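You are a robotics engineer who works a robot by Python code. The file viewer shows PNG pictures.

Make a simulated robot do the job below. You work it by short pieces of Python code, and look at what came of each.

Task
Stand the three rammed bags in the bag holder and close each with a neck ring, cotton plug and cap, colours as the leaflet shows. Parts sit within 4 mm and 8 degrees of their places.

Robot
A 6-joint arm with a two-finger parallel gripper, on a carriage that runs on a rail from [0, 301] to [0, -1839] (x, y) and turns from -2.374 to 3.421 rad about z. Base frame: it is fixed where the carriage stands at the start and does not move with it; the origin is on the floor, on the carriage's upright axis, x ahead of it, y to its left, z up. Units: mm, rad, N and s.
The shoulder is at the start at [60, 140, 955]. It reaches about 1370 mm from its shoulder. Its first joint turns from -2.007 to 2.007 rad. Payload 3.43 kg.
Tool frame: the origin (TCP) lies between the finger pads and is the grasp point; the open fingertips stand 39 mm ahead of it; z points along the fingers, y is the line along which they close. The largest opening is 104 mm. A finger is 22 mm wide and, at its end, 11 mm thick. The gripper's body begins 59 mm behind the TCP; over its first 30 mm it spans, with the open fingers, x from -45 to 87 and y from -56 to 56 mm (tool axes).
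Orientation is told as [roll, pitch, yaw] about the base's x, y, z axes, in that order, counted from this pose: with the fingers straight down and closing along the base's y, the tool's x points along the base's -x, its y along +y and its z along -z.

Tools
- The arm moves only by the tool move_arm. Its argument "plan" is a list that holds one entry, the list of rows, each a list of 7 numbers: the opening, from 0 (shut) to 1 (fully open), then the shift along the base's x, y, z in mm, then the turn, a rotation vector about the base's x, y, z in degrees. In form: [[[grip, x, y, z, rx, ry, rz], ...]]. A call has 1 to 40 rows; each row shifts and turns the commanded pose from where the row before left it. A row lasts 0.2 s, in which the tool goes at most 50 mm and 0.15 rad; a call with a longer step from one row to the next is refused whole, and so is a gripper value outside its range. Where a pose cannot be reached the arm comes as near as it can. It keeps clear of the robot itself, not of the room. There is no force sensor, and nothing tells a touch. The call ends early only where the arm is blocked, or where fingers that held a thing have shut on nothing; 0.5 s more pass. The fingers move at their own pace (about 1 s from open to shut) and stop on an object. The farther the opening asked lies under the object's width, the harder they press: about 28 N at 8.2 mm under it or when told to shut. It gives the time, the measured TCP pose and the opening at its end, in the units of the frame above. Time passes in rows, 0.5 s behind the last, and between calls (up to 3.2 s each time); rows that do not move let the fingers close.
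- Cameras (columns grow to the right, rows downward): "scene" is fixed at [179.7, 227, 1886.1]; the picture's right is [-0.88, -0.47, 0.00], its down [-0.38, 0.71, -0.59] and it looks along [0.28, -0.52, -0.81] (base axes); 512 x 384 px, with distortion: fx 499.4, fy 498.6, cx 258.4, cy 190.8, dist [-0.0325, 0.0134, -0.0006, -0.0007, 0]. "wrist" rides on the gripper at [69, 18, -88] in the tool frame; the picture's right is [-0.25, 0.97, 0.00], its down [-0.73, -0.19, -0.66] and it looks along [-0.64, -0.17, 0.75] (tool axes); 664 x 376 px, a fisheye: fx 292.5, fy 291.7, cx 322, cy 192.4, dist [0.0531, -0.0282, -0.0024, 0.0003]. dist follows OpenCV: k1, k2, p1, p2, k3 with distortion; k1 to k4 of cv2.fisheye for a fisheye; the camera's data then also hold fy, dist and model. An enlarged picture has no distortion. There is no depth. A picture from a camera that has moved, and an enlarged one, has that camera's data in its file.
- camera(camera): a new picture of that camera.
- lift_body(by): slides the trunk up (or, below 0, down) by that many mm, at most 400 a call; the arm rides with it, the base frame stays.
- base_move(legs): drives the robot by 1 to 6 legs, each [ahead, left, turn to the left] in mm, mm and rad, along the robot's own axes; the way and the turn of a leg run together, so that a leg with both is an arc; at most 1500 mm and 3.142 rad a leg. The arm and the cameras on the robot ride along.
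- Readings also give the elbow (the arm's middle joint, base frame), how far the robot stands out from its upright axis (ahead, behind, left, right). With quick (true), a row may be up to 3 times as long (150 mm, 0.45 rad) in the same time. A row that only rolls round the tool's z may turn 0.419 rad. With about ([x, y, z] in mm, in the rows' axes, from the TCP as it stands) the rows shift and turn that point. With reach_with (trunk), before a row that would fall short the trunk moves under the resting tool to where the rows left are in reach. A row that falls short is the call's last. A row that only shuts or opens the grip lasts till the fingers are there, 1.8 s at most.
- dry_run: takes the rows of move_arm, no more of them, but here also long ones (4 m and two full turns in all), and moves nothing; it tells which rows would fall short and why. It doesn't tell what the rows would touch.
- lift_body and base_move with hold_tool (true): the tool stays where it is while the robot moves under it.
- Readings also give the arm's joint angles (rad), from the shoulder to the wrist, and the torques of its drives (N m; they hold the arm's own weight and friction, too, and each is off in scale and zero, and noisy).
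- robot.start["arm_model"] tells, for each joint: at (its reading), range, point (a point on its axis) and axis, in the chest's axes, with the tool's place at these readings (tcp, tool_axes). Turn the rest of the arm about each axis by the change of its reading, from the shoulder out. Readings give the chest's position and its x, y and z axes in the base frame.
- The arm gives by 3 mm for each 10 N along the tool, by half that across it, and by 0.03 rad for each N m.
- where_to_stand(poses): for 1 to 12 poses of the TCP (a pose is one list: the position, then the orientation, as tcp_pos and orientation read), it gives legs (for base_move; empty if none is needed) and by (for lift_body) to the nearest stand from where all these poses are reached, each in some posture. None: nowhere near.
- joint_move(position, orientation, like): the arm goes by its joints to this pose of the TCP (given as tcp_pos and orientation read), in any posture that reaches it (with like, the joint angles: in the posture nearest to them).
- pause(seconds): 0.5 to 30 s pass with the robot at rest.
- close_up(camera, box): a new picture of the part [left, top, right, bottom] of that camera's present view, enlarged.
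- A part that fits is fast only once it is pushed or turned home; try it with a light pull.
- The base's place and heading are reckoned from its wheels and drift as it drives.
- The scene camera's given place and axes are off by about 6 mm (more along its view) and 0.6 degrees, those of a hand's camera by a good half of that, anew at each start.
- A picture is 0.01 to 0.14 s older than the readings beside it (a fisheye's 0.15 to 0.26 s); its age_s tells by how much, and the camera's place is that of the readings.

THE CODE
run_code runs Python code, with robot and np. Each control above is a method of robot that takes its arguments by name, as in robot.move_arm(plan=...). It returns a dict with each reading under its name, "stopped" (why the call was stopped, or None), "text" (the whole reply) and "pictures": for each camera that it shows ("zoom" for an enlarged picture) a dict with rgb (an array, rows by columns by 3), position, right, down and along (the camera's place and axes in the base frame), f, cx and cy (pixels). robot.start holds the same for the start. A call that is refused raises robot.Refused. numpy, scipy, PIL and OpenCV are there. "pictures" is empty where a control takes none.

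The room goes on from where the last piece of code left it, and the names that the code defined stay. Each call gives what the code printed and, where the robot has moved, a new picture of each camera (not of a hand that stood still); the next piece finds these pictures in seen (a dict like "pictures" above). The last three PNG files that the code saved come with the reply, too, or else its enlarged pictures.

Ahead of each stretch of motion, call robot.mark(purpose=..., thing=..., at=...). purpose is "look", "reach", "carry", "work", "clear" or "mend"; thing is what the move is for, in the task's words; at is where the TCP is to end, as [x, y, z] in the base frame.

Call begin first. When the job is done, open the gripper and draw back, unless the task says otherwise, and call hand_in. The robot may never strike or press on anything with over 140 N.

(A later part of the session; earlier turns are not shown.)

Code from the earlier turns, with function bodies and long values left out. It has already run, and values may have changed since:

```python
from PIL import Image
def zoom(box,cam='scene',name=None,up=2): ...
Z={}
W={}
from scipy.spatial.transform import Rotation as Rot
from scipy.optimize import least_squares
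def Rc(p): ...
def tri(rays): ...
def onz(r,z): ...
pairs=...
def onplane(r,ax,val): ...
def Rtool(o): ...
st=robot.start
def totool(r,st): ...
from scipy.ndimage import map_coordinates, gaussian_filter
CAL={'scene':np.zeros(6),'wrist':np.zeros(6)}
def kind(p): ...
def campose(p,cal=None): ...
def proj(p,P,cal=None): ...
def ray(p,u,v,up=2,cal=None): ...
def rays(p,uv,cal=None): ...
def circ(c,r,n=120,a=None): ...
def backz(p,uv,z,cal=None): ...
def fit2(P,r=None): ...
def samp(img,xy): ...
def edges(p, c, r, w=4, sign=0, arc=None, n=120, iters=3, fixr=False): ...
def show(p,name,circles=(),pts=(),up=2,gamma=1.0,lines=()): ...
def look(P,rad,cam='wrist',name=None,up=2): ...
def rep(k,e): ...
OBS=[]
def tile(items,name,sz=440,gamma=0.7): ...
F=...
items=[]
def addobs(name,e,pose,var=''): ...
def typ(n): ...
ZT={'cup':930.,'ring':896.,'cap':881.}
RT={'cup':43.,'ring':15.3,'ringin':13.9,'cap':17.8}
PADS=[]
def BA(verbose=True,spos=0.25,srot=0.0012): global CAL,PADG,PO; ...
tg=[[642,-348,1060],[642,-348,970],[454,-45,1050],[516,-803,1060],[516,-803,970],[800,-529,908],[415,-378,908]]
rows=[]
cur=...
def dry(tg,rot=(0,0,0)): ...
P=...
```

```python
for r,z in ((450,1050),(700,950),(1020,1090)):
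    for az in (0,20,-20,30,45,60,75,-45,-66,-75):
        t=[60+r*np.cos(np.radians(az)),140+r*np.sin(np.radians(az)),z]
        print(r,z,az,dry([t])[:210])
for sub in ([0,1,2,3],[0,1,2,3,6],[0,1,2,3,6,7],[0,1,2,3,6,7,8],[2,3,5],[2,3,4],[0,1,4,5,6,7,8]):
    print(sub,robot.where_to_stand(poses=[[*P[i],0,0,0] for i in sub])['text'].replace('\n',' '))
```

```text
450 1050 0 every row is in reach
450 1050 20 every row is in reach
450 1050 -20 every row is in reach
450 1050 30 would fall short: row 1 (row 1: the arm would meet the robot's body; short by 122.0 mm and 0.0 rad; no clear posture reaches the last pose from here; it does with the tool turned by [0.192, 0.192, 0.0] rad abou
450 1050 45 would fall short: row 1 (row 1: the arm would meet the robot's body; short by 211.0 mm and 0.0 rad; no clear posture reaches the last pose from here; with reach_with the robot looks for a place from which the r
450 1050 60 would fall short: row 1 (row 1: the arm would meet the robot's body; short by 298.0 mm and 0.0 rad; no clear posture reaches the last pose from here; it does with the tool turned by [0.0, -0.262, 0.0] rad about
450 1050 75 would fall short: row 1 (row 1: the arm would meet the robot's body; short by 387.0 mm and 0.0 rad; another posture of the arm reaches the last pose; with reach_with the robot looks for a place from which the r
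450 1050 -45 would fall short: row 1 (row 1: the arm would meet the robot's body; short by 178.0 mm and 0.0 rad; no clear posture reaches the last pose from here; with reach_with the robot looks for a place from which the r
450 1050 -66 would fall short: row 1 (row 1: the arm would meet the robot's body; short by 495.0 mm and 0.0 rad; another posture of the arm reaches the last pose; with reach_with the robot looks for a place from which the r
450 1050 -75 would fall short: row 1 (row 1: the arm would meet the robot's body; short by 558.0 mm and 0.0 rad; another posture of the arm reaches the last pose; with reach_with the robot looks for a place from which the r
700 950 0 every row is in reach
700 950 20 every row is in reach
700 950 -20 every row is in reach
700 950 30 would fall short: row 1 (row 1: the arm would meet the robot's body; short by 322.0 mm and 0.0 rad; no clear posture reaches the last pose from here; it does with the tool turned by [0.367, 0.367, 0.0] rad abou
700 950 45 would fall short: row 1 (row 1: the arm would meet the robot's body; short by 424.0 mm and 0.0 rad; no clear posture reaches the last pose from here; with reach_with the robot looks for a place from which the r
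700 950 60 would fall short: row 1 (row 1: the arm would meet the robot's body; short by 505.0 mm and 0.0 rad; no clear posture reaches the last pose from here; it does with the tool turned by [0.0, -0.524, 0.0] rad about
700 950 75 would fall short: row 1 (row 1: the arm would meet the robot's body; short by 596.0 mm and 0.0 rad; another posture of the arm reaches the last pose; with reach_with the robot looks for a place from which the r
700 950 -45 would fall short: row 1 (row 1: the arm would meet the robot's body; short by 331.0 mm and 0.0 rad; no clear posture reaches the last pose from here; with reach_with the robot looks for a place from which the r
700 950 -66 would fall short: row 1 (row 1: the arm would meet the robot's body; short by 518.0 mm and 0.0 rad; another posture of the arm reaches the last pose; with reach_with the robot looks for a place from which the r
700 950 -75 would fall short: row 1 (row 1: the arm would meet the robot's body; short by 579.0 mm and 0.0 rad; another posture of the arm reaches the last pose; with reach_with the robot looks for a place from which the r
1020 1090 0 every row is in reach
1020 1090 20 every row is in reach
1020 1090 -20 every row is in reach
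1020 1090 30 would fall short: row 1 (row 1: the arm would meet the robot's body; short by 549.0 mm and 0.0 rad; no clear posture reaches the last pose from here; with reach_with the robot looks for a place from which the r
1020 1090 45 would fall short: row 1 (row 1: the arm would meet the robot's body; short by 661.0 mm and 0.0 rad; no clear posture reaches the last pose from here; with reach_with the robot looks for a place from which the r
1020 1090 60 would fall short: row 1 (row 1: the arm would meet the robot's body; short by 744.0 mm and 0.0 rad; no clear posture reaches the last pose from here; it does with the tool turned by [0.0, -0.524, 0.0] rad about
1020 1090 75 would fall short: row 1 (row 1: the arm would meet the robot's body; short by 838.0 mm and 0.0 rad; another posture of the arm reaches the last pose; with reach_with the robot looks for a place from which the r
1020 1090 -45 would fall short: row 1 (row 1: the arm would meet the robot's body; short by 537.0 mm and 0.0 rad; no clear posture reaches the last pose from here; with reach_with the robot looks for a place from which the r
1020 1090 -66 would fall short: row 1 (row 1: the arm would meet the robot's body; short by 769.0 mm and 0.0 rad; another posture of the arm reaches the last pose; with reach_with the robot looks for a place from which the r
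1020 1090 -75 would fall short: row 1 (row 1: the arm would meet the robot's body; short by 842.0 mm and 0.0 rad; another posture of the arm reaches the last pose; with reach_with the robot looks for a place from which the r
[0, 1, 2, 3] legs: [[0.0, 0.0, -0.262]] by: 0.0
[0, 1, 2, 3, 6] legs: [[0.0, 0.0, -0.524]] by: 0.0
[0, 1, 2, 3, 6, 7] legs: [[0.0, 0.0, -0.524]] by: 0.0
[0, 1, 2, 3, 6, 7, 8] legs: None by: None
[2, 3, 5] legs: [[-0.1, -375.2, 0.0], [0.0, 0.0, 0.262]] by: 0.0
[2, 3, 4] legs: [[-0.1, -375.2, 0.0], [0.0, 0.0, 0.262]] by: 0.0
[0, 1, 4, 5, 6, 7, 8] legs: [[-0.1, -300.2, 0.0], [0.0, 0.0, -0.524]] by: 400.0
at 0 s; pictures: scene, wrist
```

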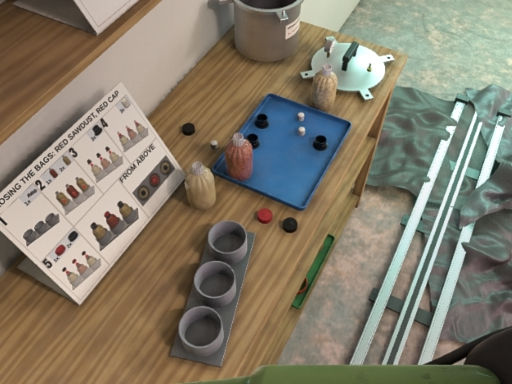

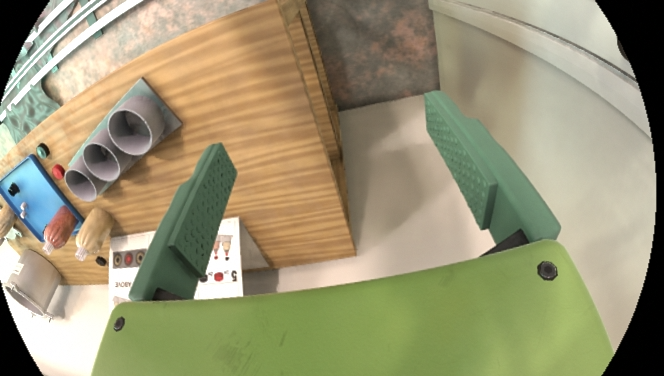

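```python
def wts(P): return robot.where_to_stand(poses=[[*map(float,p),0,0,0] for p in P])['text'].replace('\n',' ')
for z in (600,1050,1450):
    print(z,wts([[60+550*np.cos(a),140+550*np.sin(a),z] for a in np.radians(np.linspace(-80,80,12))]))
# the whole job as seen from a turned/shifted stand, tested in the present stand's frame
JOB=[[452,-50,1090],[452,-50,960],[642,-352,1060],[642,-352,955],[516,-815,1060],[516,-815,955],[800,-540,900],[412,-385,900],[450,-660,905],[450,-660,1080],[452,-50,1080]]
for y,h in ((140,-41),(180,-44),(200,-45),(215,-46),(120,-40)):
    c,s=np.cos(np.radians(-h)),np.sin(np.radians(-h));Q=[]
    for p in JOB:
        d=np.array([p[0],p[1]-y]);Q.append([c*d[0]-s*d[1],140+s*d[0]+c*d[1],p[2]])
    Q=np.array(Q);print(y,h,np.degrees(np.arctan2(Q[:,1]-140,Q[:,0]-60)).round(1),np.hypot(Q[:,1]-140,Q[:,0]-60).max().round())
    print('   ',dry(Q,rot=(0,0,-h))[:250],'|',wts(Q))
for az in (23,24,25,-23,-24,-25):
    for r,z in ((440,1090),(440,960),(1030,1060),(860,905)):
        print(az,r,z,dry([[60+r,140,z],[60+r*np.cos(np.radians(az)),140+r*np.sin(np.radians(az)),z]])[:90])
```

```text
600 legs: None by: None
1050 legs: None by: None
1450 legs: None by: None
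140 -41 [ 20.7  20.7   3.8   3.8 -21.8 -21.8   0.7 -11.9 -21.  -21.   20.7] 1030.0
    every row is in reach | legs: [] by: 0.0
180 -44 [ 19.3  19.3   4.7   4.7 -19.6 -19.6   2.1 -10.8 -19.  -19.   19.3] 1064.0
    every row is in reach | legs: None by: None
200 -45 [ 18.1  18.1   4.6   4.6 -19.  -19.    2.4 -10.7 -18.5 -18.5  18.1] 1082.0
    every row is in reach | legs: [[-0.1, -225.2, 0.0], [0.0, 0.0, 0.262]] by: 100.0
215 -46 [ 17.6  17.6   4.9   4.9 -18.3 -18.3   2.8 -10.4 -17.9 -17.9  17.6] 1095.0
    every row is in reach | legs: [[-0.1, -225.2, 0.0], [0.0, 0.0, 0.262]] by: 100.0
120 -40 [ 22.1  22.1   4.    4.  -22.3 -22.3   0.5 -11.9 -21.4 -21.4  22.1] 1012.0
    every row is in reach | legs: [] by: 0.0
23 440 1090 every row is in reach
23 440 960 every row is in reach
23 1030 1060 every row is in reach
23 860 905 every row is in reach
24 440 1090 every row is in reach
24 440 960 every row is in reach
24 1030 1060 every row is in reach
24 860 905 every row is in reach
25 440 1090 would fall short: row 2 (row 2: the arm would meet the robot's body; short by 6.0 mm and 0
25 440 960 would fall short: row 2 (row 2: the arm would meet the robot's body; short by 6.0 mm and 0
25 1030 1060 would fall short: row 2 (row 2: the arm would meet the robot's body; short by 12.0 mm and 
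25 860 905 would fall short: row 2 (row 2: the arm would meet the robot's body; short by 12.0 mm and 
-23 440 1090 every row is in reach
-23 440 960 every row is in reach
-23 1030 1060 every row is in reach
-23 860 905 every row is in reach
-24 440 1090 every row is in reach
-24 440 960 every row is in reach
-24 1030 1060 every row is in reach
-24 860 905 every row is in reach
-25 440 1090 would fall short: row 2 (row 2: the arm would meet the robot's body; short by 6.0 mm and 0
-25 440 960 would fall short: row 2 (row 2: the arm would meet the robot's body; short by 6.0 mm and 0
-25 1030 1060 would fall short: row 2 (row 2: the arm would meet the robot's body; short by 14.0 mm and 
-25 860 905 would fall short: row 2 (row 2: the arm would meet the robot's body; short by 10.0 mm and
at 0 s; pictures: scene, wrist
```

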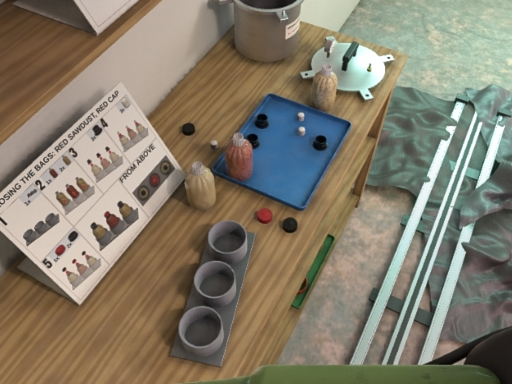

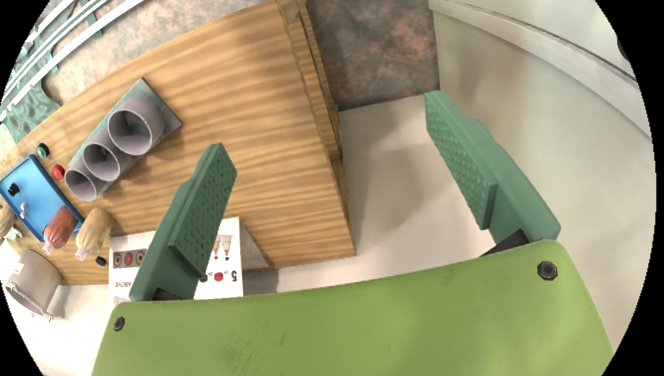

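```python
print(wts([[42+r*np.cos(a),98+r*np.sin(a),1050] for a in np.radians([-24,-45,-66]) for r in (450,950)]))
print('bench front',onz(ray(Z['holder'],610,750),860),onz(ray(Z['holder'],1000,80),860))
```

```text
legs: None by: None
bench front [356.71 -27.43 860.  ] [ 344.79 -412.1   860.  ]
at 0 s; pictures: scene, wrist
```

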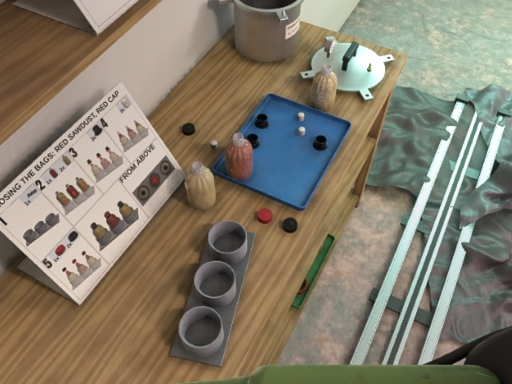

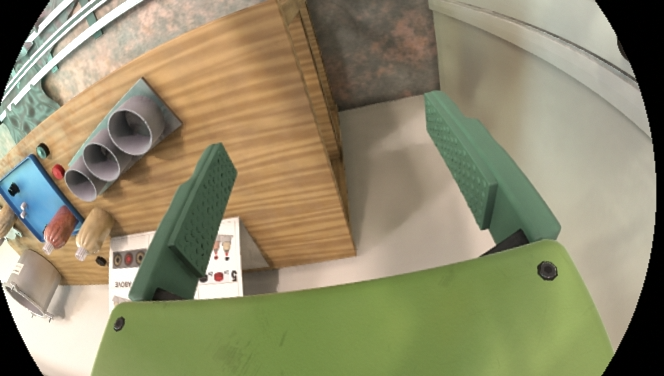

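```python
for h in (-30,-45,-60,-75,-90,30,45,60,90,135,180):
    sx,sy=60*np.cos(np.radians(h)),140+60*np.sin(np.radians(h))
    print(h,[wts([[sx+r*np.cos(a),sy+r*np.sin(a),1250] for a in np.radians([h-w,h-w/2,h,h+w/2,h+w]) for r in (450,950)]) for w in (21,15,8)])
```

```text
-30 ['legs: [[0.0, 0.0, -0.524]] by: 300.0', 'legs: [[0.0, -150.2, 0.0], [0.0, 0.0, -0.262]] by: 200.0', 'legs: [[0.0, -150.2, 0.0], [0.0, 0.0, -0.262]] by: 200.0']
-45 ['legs: None by: None', 'legs: None by: None', 'legs: [[0.0, -150.2, 0.0], [0.0, 0.0, -0.524]] by: 100.0']
-60 ['legs: [[0.0, 0.0, -1.047]] by: 300.0', 'legs: [[0.0, -75.2, 0.0], [0.0, 0.0, -1.047]] by: 200.0', 'legs: [[-0.1, -225.2, 0.0], [0.0, 0.0, 0.524]] by: 100.0']
-75 ['legs: None by: None', 'legs: None by: None', 'legs: [[0.0, -150.0, 0.0], [0.0, 0.0, 0.262]] by: 200.0']
-90 ['legs: None by: None', 'legs: [[0.0, -75.2, 0.0], [0.0, 0.0, -1.571]] by: 200.0', 'legs: [[0.0, -150.0, 0.0]] by: 200.0']
30 ['legs: [[0.0, 0.0, 0.524]] by: 300.0', 'legs: [[0.0, 157.4, 0.0], [0.0, 0.0, 0.262]] by: 200.0', 'legs: [[0.0, 157.4, 0.0], [0.0, 0.0, 0.262]] by: 200.0']
45 ['legs: None by: None', 'legs: [[0.0, -75.2, 0.0], [0.0, 0.0, -0.524]] by: 400.0', 'legs: [[0.0, 157.4, 0.0], [0.0, 0.0, 0.524]] by: 100.0']
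60 ['legs: [[0.0, 0.0, 1.047]] by: 300.0', 'legs: [[0.0, 74.8, 0.0], [0.0, 0.0, 1.047]] by: 200.0', 'legs: [[0.0, 149.8, 0.0], [0.0, 0.0, 1.047]] by: 100.0']
90 ['legs: [[0.0, 0.0, 1.571]] by: 300.0', 'legs: [[0.0, 74.8, 0.0], [0.0, 0.0, 1.571]] by: 200.0', 'legs: [[0.0, 74.8, 0.0], [0.0, 0.0, 1.571]] by: 200.0']
135 ['legs: None by: None', 'legs: None by: None', 'legs: [[0.0, 0.0, 1.047]] by: 400.0']
180 ['legs: None by: None', 'legs: None by: None', 'legs: None by: None']
at 0 s; pictures: scene, wrist
```

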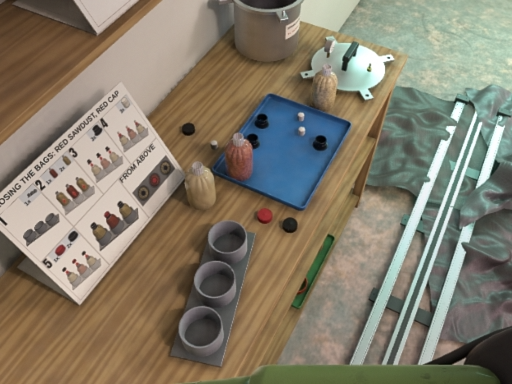

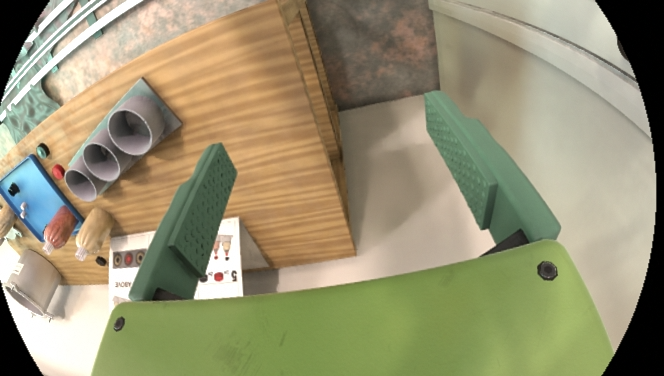

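```python
ST={0:st}
robot.mark(purpose='reach',thing='first tan bag',at=[640,-352,955])
st=robot.base_move(legs=[[0,0,-0.724]]);print(st['text'])
ST[1]=st
```

```text
clock: 2.4
tcp_pos: [403.6, -27.5, 1199.3]
orientation: [0.0, 0.0, -0.714]
gripper_width: 103.9
joint angles: [-0.372, -0.094, 0.0, 2.295, 0.0, 0.941, 0.372]
joint torques: [-0.72, -11.43, 0.73, -14.54, -0.02, 0.15, -0.06]
elbow: [24.8, 108.0, 1646.7]
trunk travel left (down, up): [-570.0, 420.0]
robot x, y, heading: [-0.2, 137.7, -0.717]
stands out: [1547.0, 358.0, 423.0, 1758.0]
chest position: [0.8, 140.6, 955.3]
chest axes: [[0.756, -0.6546, 0.0], [0.6546, 0.756, 0.0], [0.0, 0.0, 1.0]]
at 2 s; pictures: scene, wrist
```

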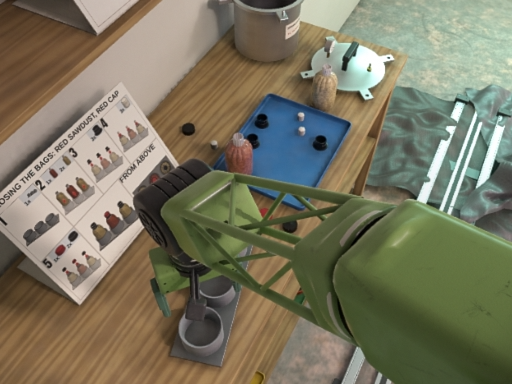

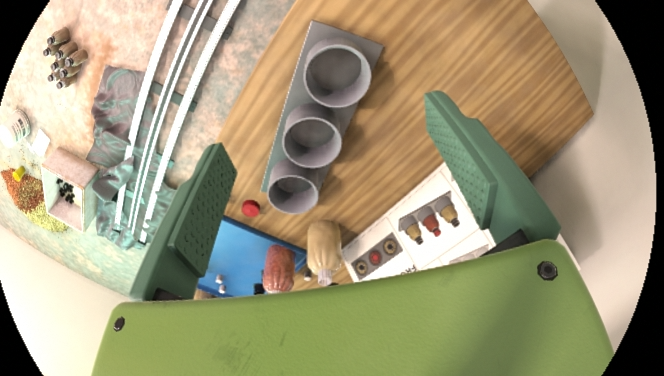

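```python
for k in seen: print(k,{a:(list(b) if hasattr(b,'__len__') and not isinstance(b,str) else b) for a,b in seen[k].items() if a in('position','right','down','along')})
def observe(names,pose,w=12,name='a.png',add=True):
    items=[]
    for k in names:
        f=F[k];p=look(f[:3],f[3]*1.2+12)
        try:
            e=edges(p,f[:3],f[3],w=w,sign=-1 if k.startswith('cup') else 0,arc=None if k.startswith('cup') else [80,280],iters=5)
        except Exception as ex:
            print(k,'failed',ex);items.append((p,[(f[:3],f[3])],[]));continue
        if add:addobs(k,e,pose)
        else:rep(k,e)
        items.append((p,[(f[:3],f[3])],[e['uv']]))
    tile(items,name)
observe(['cup1','cup2','cup3','capR'],1,w=25,add=False)
```

```text
scene {'position': [np.float64(179.7), np.float64(227.0), np.float64(1886.1)], 'right': [np.float64(-0.8835), np.float64(-0.4685), np.float64(0.0)], 'down': [np.float64(-0.3771), np.float64(0.7113), np.float64(-0.5931)], 'along': [np.float64(0.2779), np.float64(-0.524), np.float64(-0.8051)]}
wrist {'position': [np.float64(364.1), np.float64(31.5), np.float64(1285.0)], 'right': [np.float64(0.8246), np.float64(0.5657), np.float64(0.0001)], 'down': [np.float64(0.4259), np.float64(-0.6209), np.float64(0.6581)], 'along': [np.float64(0.3724), np.float64(-0.5426), np.float64(-0.7529)]}
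cup1 [449.18 -56.08 914.68] r 43.81 rms 0.05 n 107
cup2 [ 477.73 -160.5   914.68] r 43.76 rms 0.05 n 110
cup3 [ 506.56 -265.12  914.68] r 43.84 rms 0.07 n 111
capR [ 473.37 -386.9   867.47] r 18.01 rms 0.05 n 67
at 2 s; pictures: a.png
```

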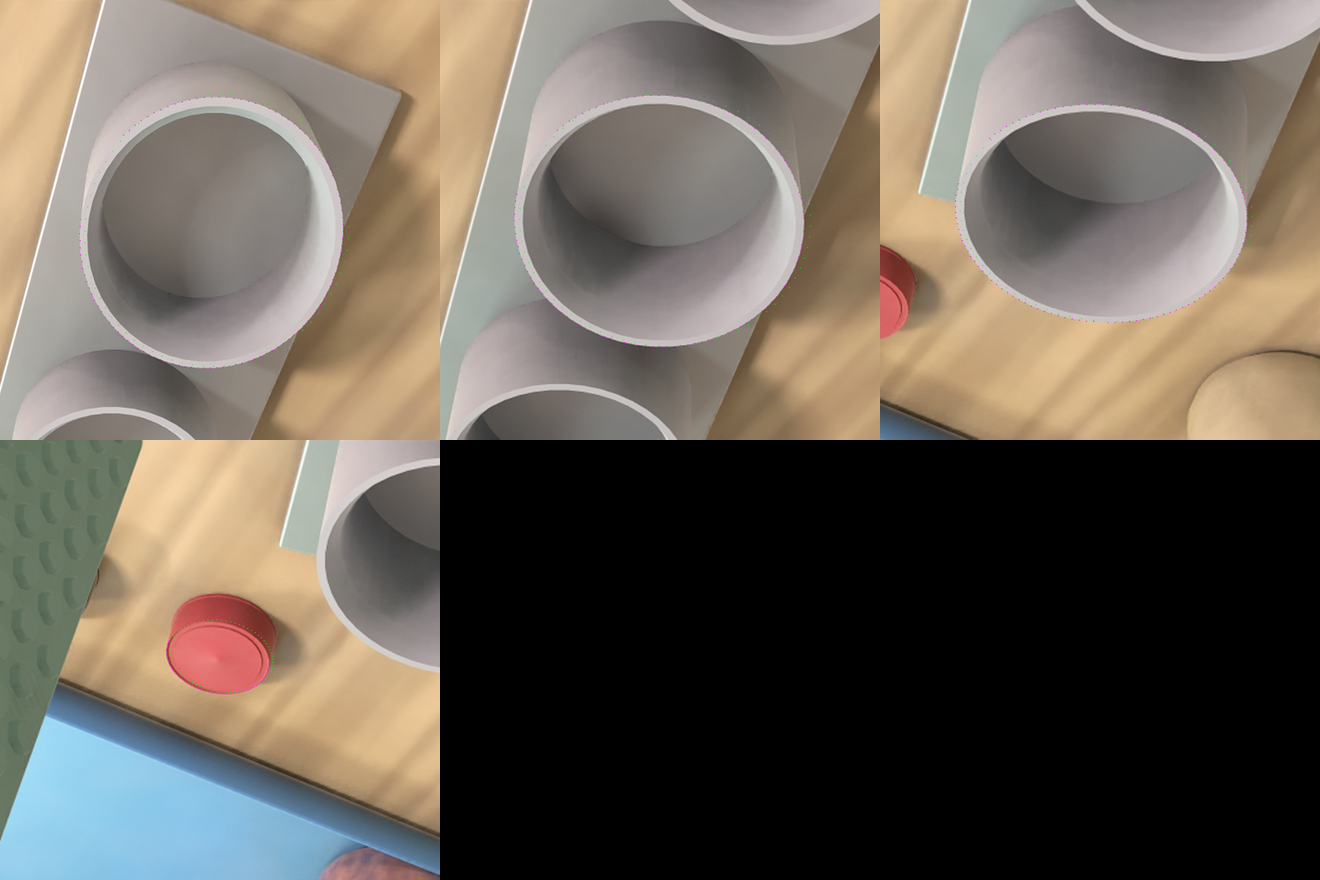

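```python
MT=np.array([69.,18,-88])
MR=Rot.from_matrix([Rtool(ST[0]['orientation']).T@Rc(robot.start['pictures']['wrist']),Rtool(ST[1]['orientation']).T@Rc(seen['wrist'])]).mean().as_matrix()
def est(s,w):
    R=Rot.from_matrix([Rtool(s['orientation']),Rc(w)@MR.T]).mean().as_matrix()
    return dict(p=(np.array(s['tcp_pos'])+np.array(w['position'])-R@MT)/2,R=R,w=s['gripper_width'],s=s,wp=np.array(w['position']),wR=Rc(w))
TP={0:est(ST[0],robot.start['pictures']['wrist']),1:est(ST[1],seen['wrist'])};K=1
def stamp(p,k):
    p['position']=TP[k]['p']+TP[k]['R']@MT;p['_R']=TP[k]['R']@MR;p['k']=k;return p
for p in W.values():stamp(p,0)
def totool(r,k):
    T=TP[k] if not isinstance(k,dict) else TP[0];return T['R'].T@(r[0]-T['p']),T['R'].T@r[1]
def zoom(box,cam='scene',name=None,up=2):
    z=dict(robot.close_up(camera=cam,box=[int(b) for b in box])['pictures']['zoom'])
    if cam=='wrist':stamp(z,K)
    if name:
        im=Image.fromarray(z['rgb']); im.resize((im.width*up,im.height*up),Image.LANCZOS).save(name)
    return z
BA(False,0.7,0.0007)
observe(['cup1','cup2','cup3','capR'],1,w=25)
BA(True,0.7,0.001)
for k,v in pairs.items(): print(k,*tri([ray(*a) for a in v]))
W['tan1']=look([640,-360,925],85,name='b.png')
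```

```text
cup1@1 [450.07 -57.99 915.19] r 43.90 rms 0.05 n 108
cup2@1 [ 479.05 -162.92  915.19] r 44.02 rms 0.05 n 110
cup3@1 [ 507.74 -267.76  915.19] r 43.98 rms 0.07 n 111
capR@1 [ 474.34 -389.7   867.99] r 18.05 rms 0.07 n 67
scene [ 1.08 -0.95 -3.66  2.41 10.13  0.6 ] wrist [-1.06  0.28 -2.42  6.09  0.53  8.88] +- [0.27 0.44 1.28 0.94 1.74 1.62] pad [ 10.53 -30.09  38.66   0.45]
{'cap': 18.21, 'cup': 44.32, 'ring': 15.73, 'ringin': 14.18}
capK1 [ 408.09 -396.81  864.48   18.21] +- [1.46 2.71] 2.53
capK2 [ 800.84 -553.77  864.48   18.21] +- [2.55 3.77] 2.53
capR [ 475.02 -392.09  864.48   18.21] +- [1.51 2.73] 2.53
cup1 [451.33 -58.02 912.1   44.32] +- [1.04 1.28] 2.34
cup2 [ 480.22 -163.78  912.1    44.32] +- [1.19 1.71] 2.34
cup3 [ 508.92 -269.47  912.1    44.32] +- [1.37 2.18] 2.34
ringA [ 615.96 -592.18  879.27   15.73] +- [2.08 3.77] 2.5
ringB [ 627.87 -672.88  879.27   15.73] +- [2.23 4.17] 2.5
ringC [ 447.61 -674.81  879.27   15.73] +- [2.   4.05] 2.5
pose 0 [-0.38 -0.14 -0.23 -0.07 -0.08 -0.66]
pose 1 [ 0.59 -0.1   0.07  0.33  0.08  1.03]
redcap [ 474.85 -392.75  863.2 ] [0.53 0.53]
blkcap [ 408.47 -398.82  862.25] [0.29 0.29]
ringC [ 447.66 -676.92  876.74] [0.78 0.78]
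plugA [ 511.91 -691.07  872.74] [0.34 0.34]
plugB [ 537.7  -742.33  872.43] [0.37 0.37]
redbag [ 599.53 -487.27  992.99] [0.06 0.06]
tan1 [ 641.43 -366.35  988.42] [0.44 0.44]
cup1 [449.28 -56.76 914.84] [0.83 0.83]
cup2 [ 478.66 -162.67  913.53] [1.1 1.1]
cup3 [ 507.47 -268.06  913.77] [1.2 1.2]
cornerA [385.65 -21.58 856.29] [0.1 0.1]
cornerB [490.34   7.24 856.52] [0.02 0.02]
cornerC [ 471.54 -336.45  858.53] [0.02 0.02]
at 2 s; pictures: a.png, b.png
```

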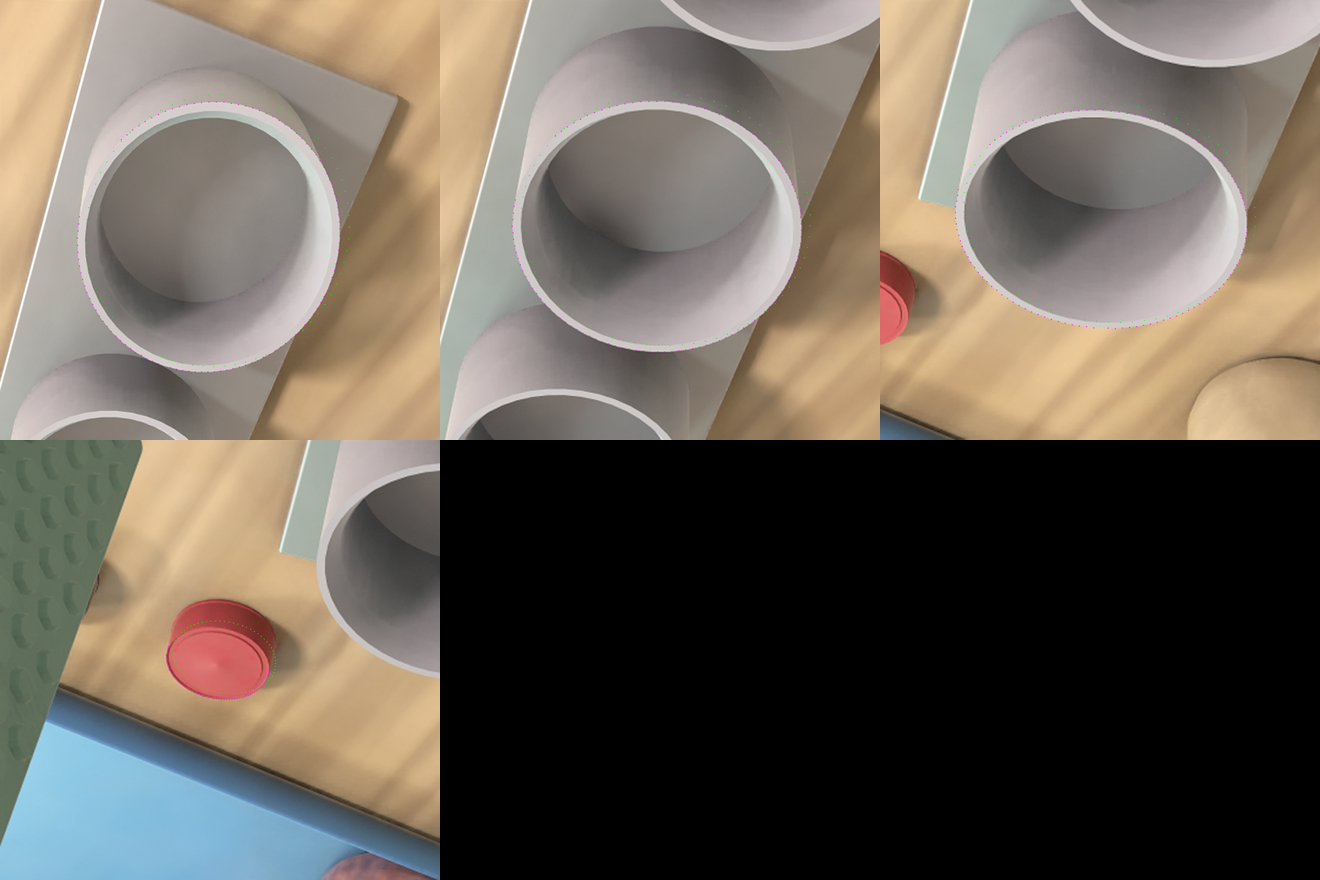

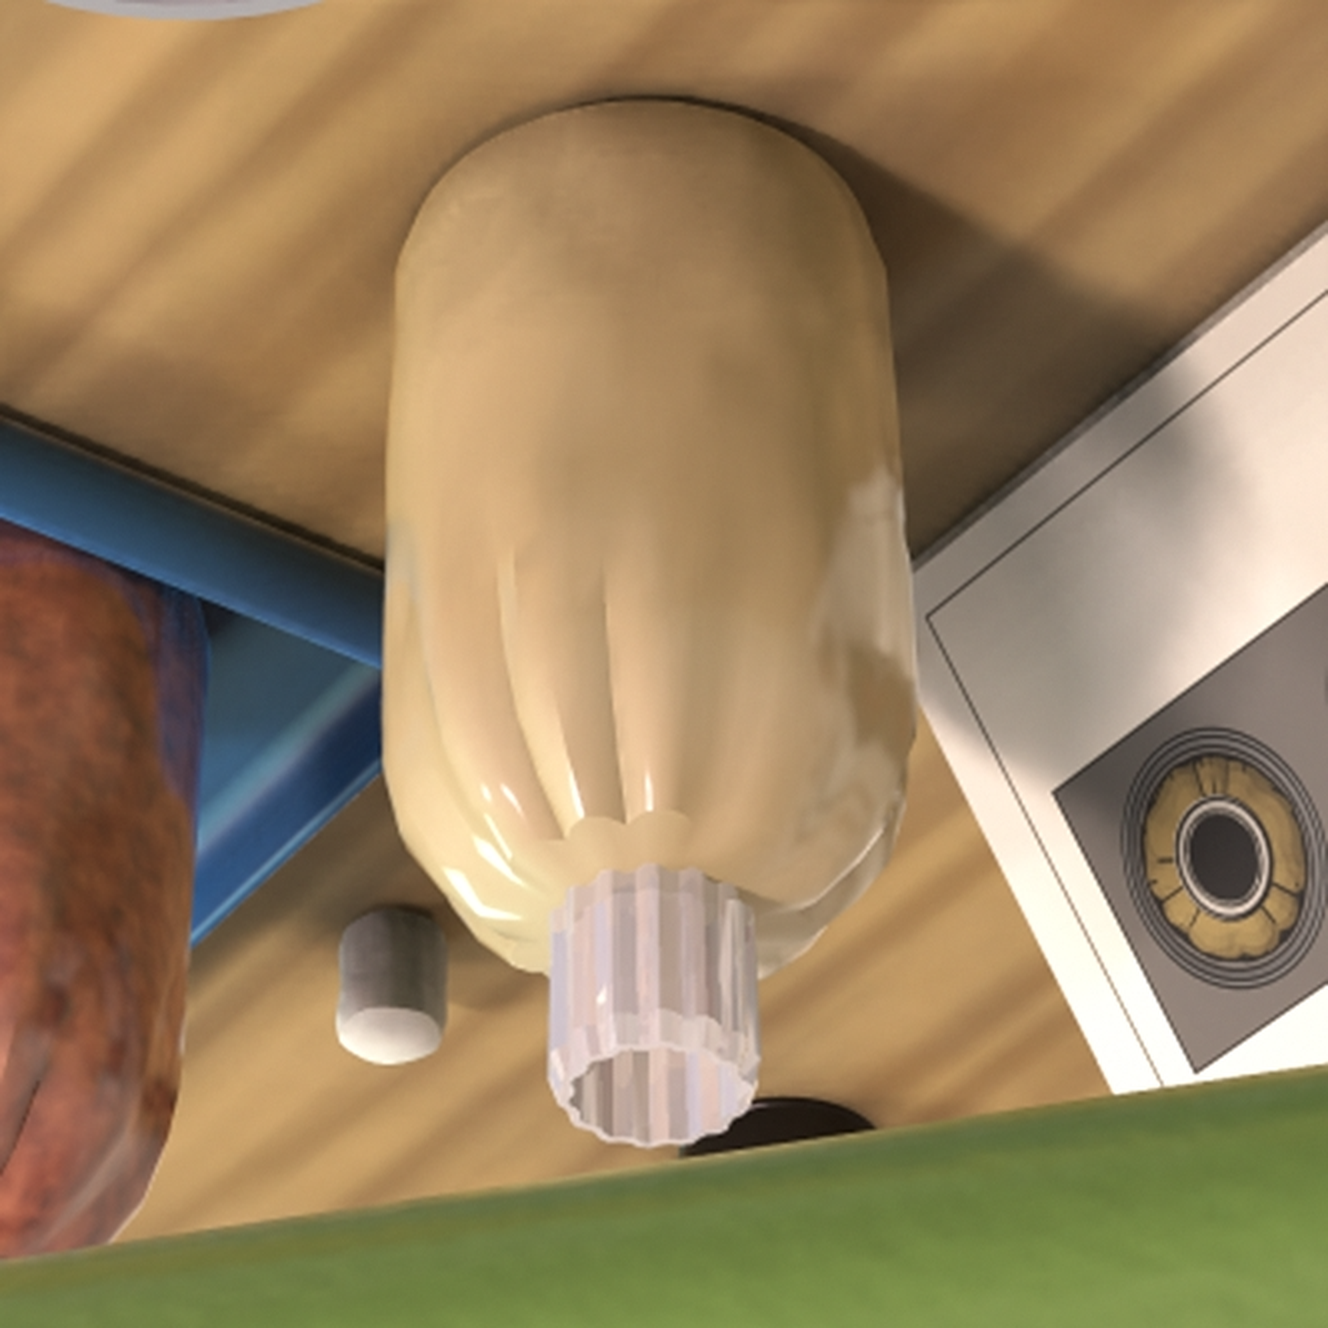

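```python
def axdist(r,c):
    o,d=r;t=((np.array(c[:2])-o[:2])@d[:2])/(d[:2]@d[:2]);P=o+t*d
    return round(float((d[0]*(P[1]-c[1])-d[1]*(P[0]-c[0]))/np.linalg.norm(d[:2])),2),round(float(P[2]),1)
c,_=tri([ray(Z['tan1'],445,208),ray(W['bags'],799,796),ray(W['tan1'],655,1080)]);print(c,_)
for q in [(397,280),(886,280),(385,560),(908,560),(383,740),(917,720),(402,835),(892,860),(549,1000),(759,1000)]:print(q,axdist(ray(W['tan1'],*q),c))
for q in [(540,244),(700,335),(350,360),(333,440)]:
    P=onz(ray(Z['cup1'],*q),857);print('cup floor r',np.hypot(*(P[:2]-F['cup1'][:2])))
pb=onz(ray(Z['shelf'],930,565),850)
j=onplane(ray(Z['shelf'],20,13),0,pb[0]+5);fr=onz(ray(Z['shelf'],440,370),j[2]);print('shelf',fr,onplane(ray(Z['shelf'],500,385),0,fr[0]))
CMD=TP[1]['p'].copy();YAW=np.degrees(-0.7137);GRIP=1.0;LOG=[]
def path(pts,blend=45):
    pts=[np.array(p,float) for p in pts];out=[pts[0]]
    for i in range(1,len(pts)-1):
        a,b,c=pts[i-1:i+2];la,lc=np.linalg.norm(a-b),np.linalg.norm(c-b)
        bl=blend[i-1] if hasattr(blend,'__len__') else blend
        da=min(bl,la*(1 if i==1 else .5));dc=min(bl,lc*(1 if i==len(pts)-2 else .5))
        A=b+(a-b)/la*da;C=b+(c-b)/lc*dc
        for t in np.linspace(0,1,25):out.append((1-t)**2*A+2*t*(1-t)*b+t*t*C)
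    out.append(pts[-1]);out=np.array(out);s=np.r_[0,np.cumsum(np.linalg.norm(np.diff(out,axis=0),axis=1))]
    S=np.linspace(0,s[-1],max(60,int(s[-1]*2)));return S,np.c_[[np.interp(S,s,out[:,k]) for k in range(3)]].T
def plan(pts,grip=None,yaw=None,vmax=235,acc=450,blend=45,slow0=None,slow1=None,gspan=(0.2,0.7),yspan=(0.15,0.85)):
    S,Q=path([CMD]+list(pts),blend);L=S[-1];ds=S[1]-S[0];v=np.full(len(S),float(vmax))
    if len(pts)>1:
        Qs=gaussian_filter(np.gradient(Q,ds,axis=0),(8,0),mode='nearest');kap=np.linalg.norm(np.gradient(Qs,ds,axis=0),axis=1);v=np.minimum(v,np.sqrt(600/np.maximum(kap,1e-6)))
    if slow0:v[S<=slow0[0]]=np.minimum(v[S<=slow0[0]],slow0[1])
    if slow1:v[S>=L-slow1[0]]=np.minimum(v[S>=L-slow1[0]],slow1[1])
    v[0]=v[-1]=0
    for i in range(1,len(v)):v[i]=min(v[i],np.sqrt(v[i-1]**2+2*acc*ds))
    for i in range(len(v)-2,-1,-1):v[i]=min(v[i],np.sqrt(v[i+1]**2+2*acc*ds))
    t=np.r_[0,np.cumsum(2*ds/(v[1:]+v[:-1]))];n=int(np.ceil(t[-1]/0.2));s=np.interp(np.linspace(0,t[-1],n+1),t,S)
    P=np.c_[[np.interp(s,S,Q[:,k]) for k in range(3)]].T
    sm=lambda a,b:(lambda u:u*u*(3-2*u))(np.clip((s/L-a)/(b-a),0,1))
    g=GRIP+((GRIP if grip is None else grip)-GRIP)*sm(*gspan);y=YAW+((YAW if yaw is None else yaw)-YAW)*sm(*yspan)
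    return [[float(np.clip(g[i+1],0,1)),*map(float,P[i+1]-P[i]),0.,0.,float(y[i+1]-y[i])] for i in range(n)]
def run(rows,quiet=False):
    global CMD,YAW,GRIP,st,K
    st=robot.move_arm(plan=[rows]);a=np.array(rows)
    CMD=CMD+a[:,1:4].sum(0);YAW+=a[:,6].sum();GRIP=rows[-1][0]
    w=st['pictures'].get('wrist') or robot.camera(camera='wrist')['pictures']['wrist']
    K+=1;TP[K]=est({k:v for k,v in st.items() if k!='pictures'},w);TP[K]['cmd']=CMD.copy();TP[K]['yaw']=YAW
    print('K',K,'t',st['clock'],'cmd',CMD,'tcp-cmd',np.array(st['tcp_pos'])-CMD,'est-cmd',TP[K]['p']-CMD,'ori',st['orientation'],'w',st['gripper_width'],'tq',st['joint torques'],'STOP '+str(st['stopped']) if st['stopped'] else '')
    if st['stopped']:print(st['text']);raise RuntimeError('stopped')
    return st
def go(pts,**k): return run(plan(pts,**k))
rows=plan([[641,-366,1075],[641,-366,1025]])
d=robot.dry_run(plan=[rows])['text'];print(len(rows),d)
if 'every row' in d: run(rows)
```

```text
[ 641.43 -366.63  987.84] [0.23 0.78 0.67]
(397, 280) (-35.9, 857.8)
(886, 280) (35.2, 859.3)
(385, 560) (-36.04, 908.5)
(908, 560) (35.47, 909.8)
(383, 740) (-35.37, 938.0)
(917, 720) (35.13, 936.1)
(402, 835) (-32.45, 952.4)
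(892, 860) (30.66, 957.2)
(549, 1000) (-13.36, 975.9)
(759, 1000) (12.94, 976.3)
cup floor r 39.21587565439678
cup floor r 39.12330844263406
cup floor r 38.97439182090153
cup floor r 37.96875343711545
shelf [ 714.66 -193.98 1379.7 ] [ 714.66 -212.14 1361.23]
13 every row is in reach
K 2 t 5.3 cmd [ 641. -366. 1025.] tcp-cmd [-0.1  0.7  0.9] est-cmd [0.29 0.04 0.38] ori [0.0, 0.0, -0.714] w 103.9 tq [-1.04, -48.59, 0.41, -12.71, 0.02, 0.17, -0.08]
at 5 s; pictures: scene, wrist
```

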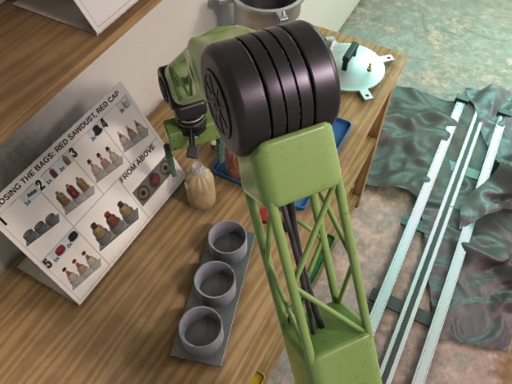

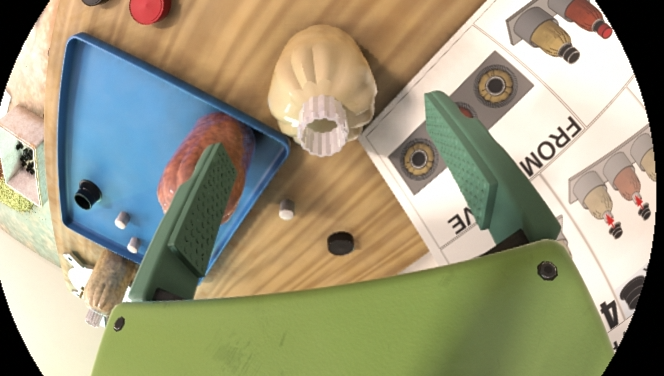

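```python
observe(['capK2','capR','ringC'],K,w=16)
BA(True,0.6,0.0008)
W['tan1b']=look([641,-366,965],58,name='b.png')
W['neck1']=look([641,-366,984],22,name='c.png')
```

```text
capK2@2 [ 800.68 -554.44  864.48] r 17.66 rms 0.14 n 53
capR@2 [ 476.26 -392.29  864.48] r 18.23 rms 0.06 n 66
ringC@2 [ 448.55 -672.63  879.27] r 14.99 rms 0.12 n 54
   capK2 2 rms 0.29 mean -0.12
   ringC 2 rms 0.35 mean -0.18
scene [ 2.33 -1.44 -4.73  2.15  9.87  2.44] wrist [-0.9   0.19 -2.21  5.77 -0.56  9.3 ] +- [0.19 0.43 1.22 0.85 1.11 1.14] pad [ 10.52 -29.98  38.65   0.38]
{'cap': 18.24, 'cup': 44.43, 'ring': 15.74, 'ringin': 14.2}
capK1 [ 407.63 -398.08  863.01   18.24] +- [0.71 0.87] 1.4
capK2 [ 801.26 -556.13  863.01   18.24] +- [1.09 1.21] 1.4
capR [ 474.74 -393.5   863.01   18.24] +- [0.72 0.86] 1.4
cup1 [451.47 -58.69 910.7   44.43] +- [0.63 0.57] 1.37
cup2 [ 480.29 -164.75  910.7    44.43] +- [0.64 0.64] 1.37
cup3 [ 508.9  -270.73  910.7    44.43] +- [0.67 0.75] 1.37
ringA [ 615.71 -594.17  877.87   15.74] +- [0.94 1.14] 1.41
ringB [ 627.5  -675.02  877.87   15.74] +- [1.02 1.26] 1.41
ringC [ 446.8  -676.53  877.87   15.74] +- [0.93 1.22] 1.41
pose 0 [-0.11 -0.17 -0.2  -0.01  0.4   0.2 ]
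pose 1 [ 0.24 -0.03  0.4   0.81  0.36  1.71]
pose 2 [ 0.07  0.06 -0.21 -0.48 -1.53 -2.38]
at 5 s; pictures: a.png, b.png, c.png
```

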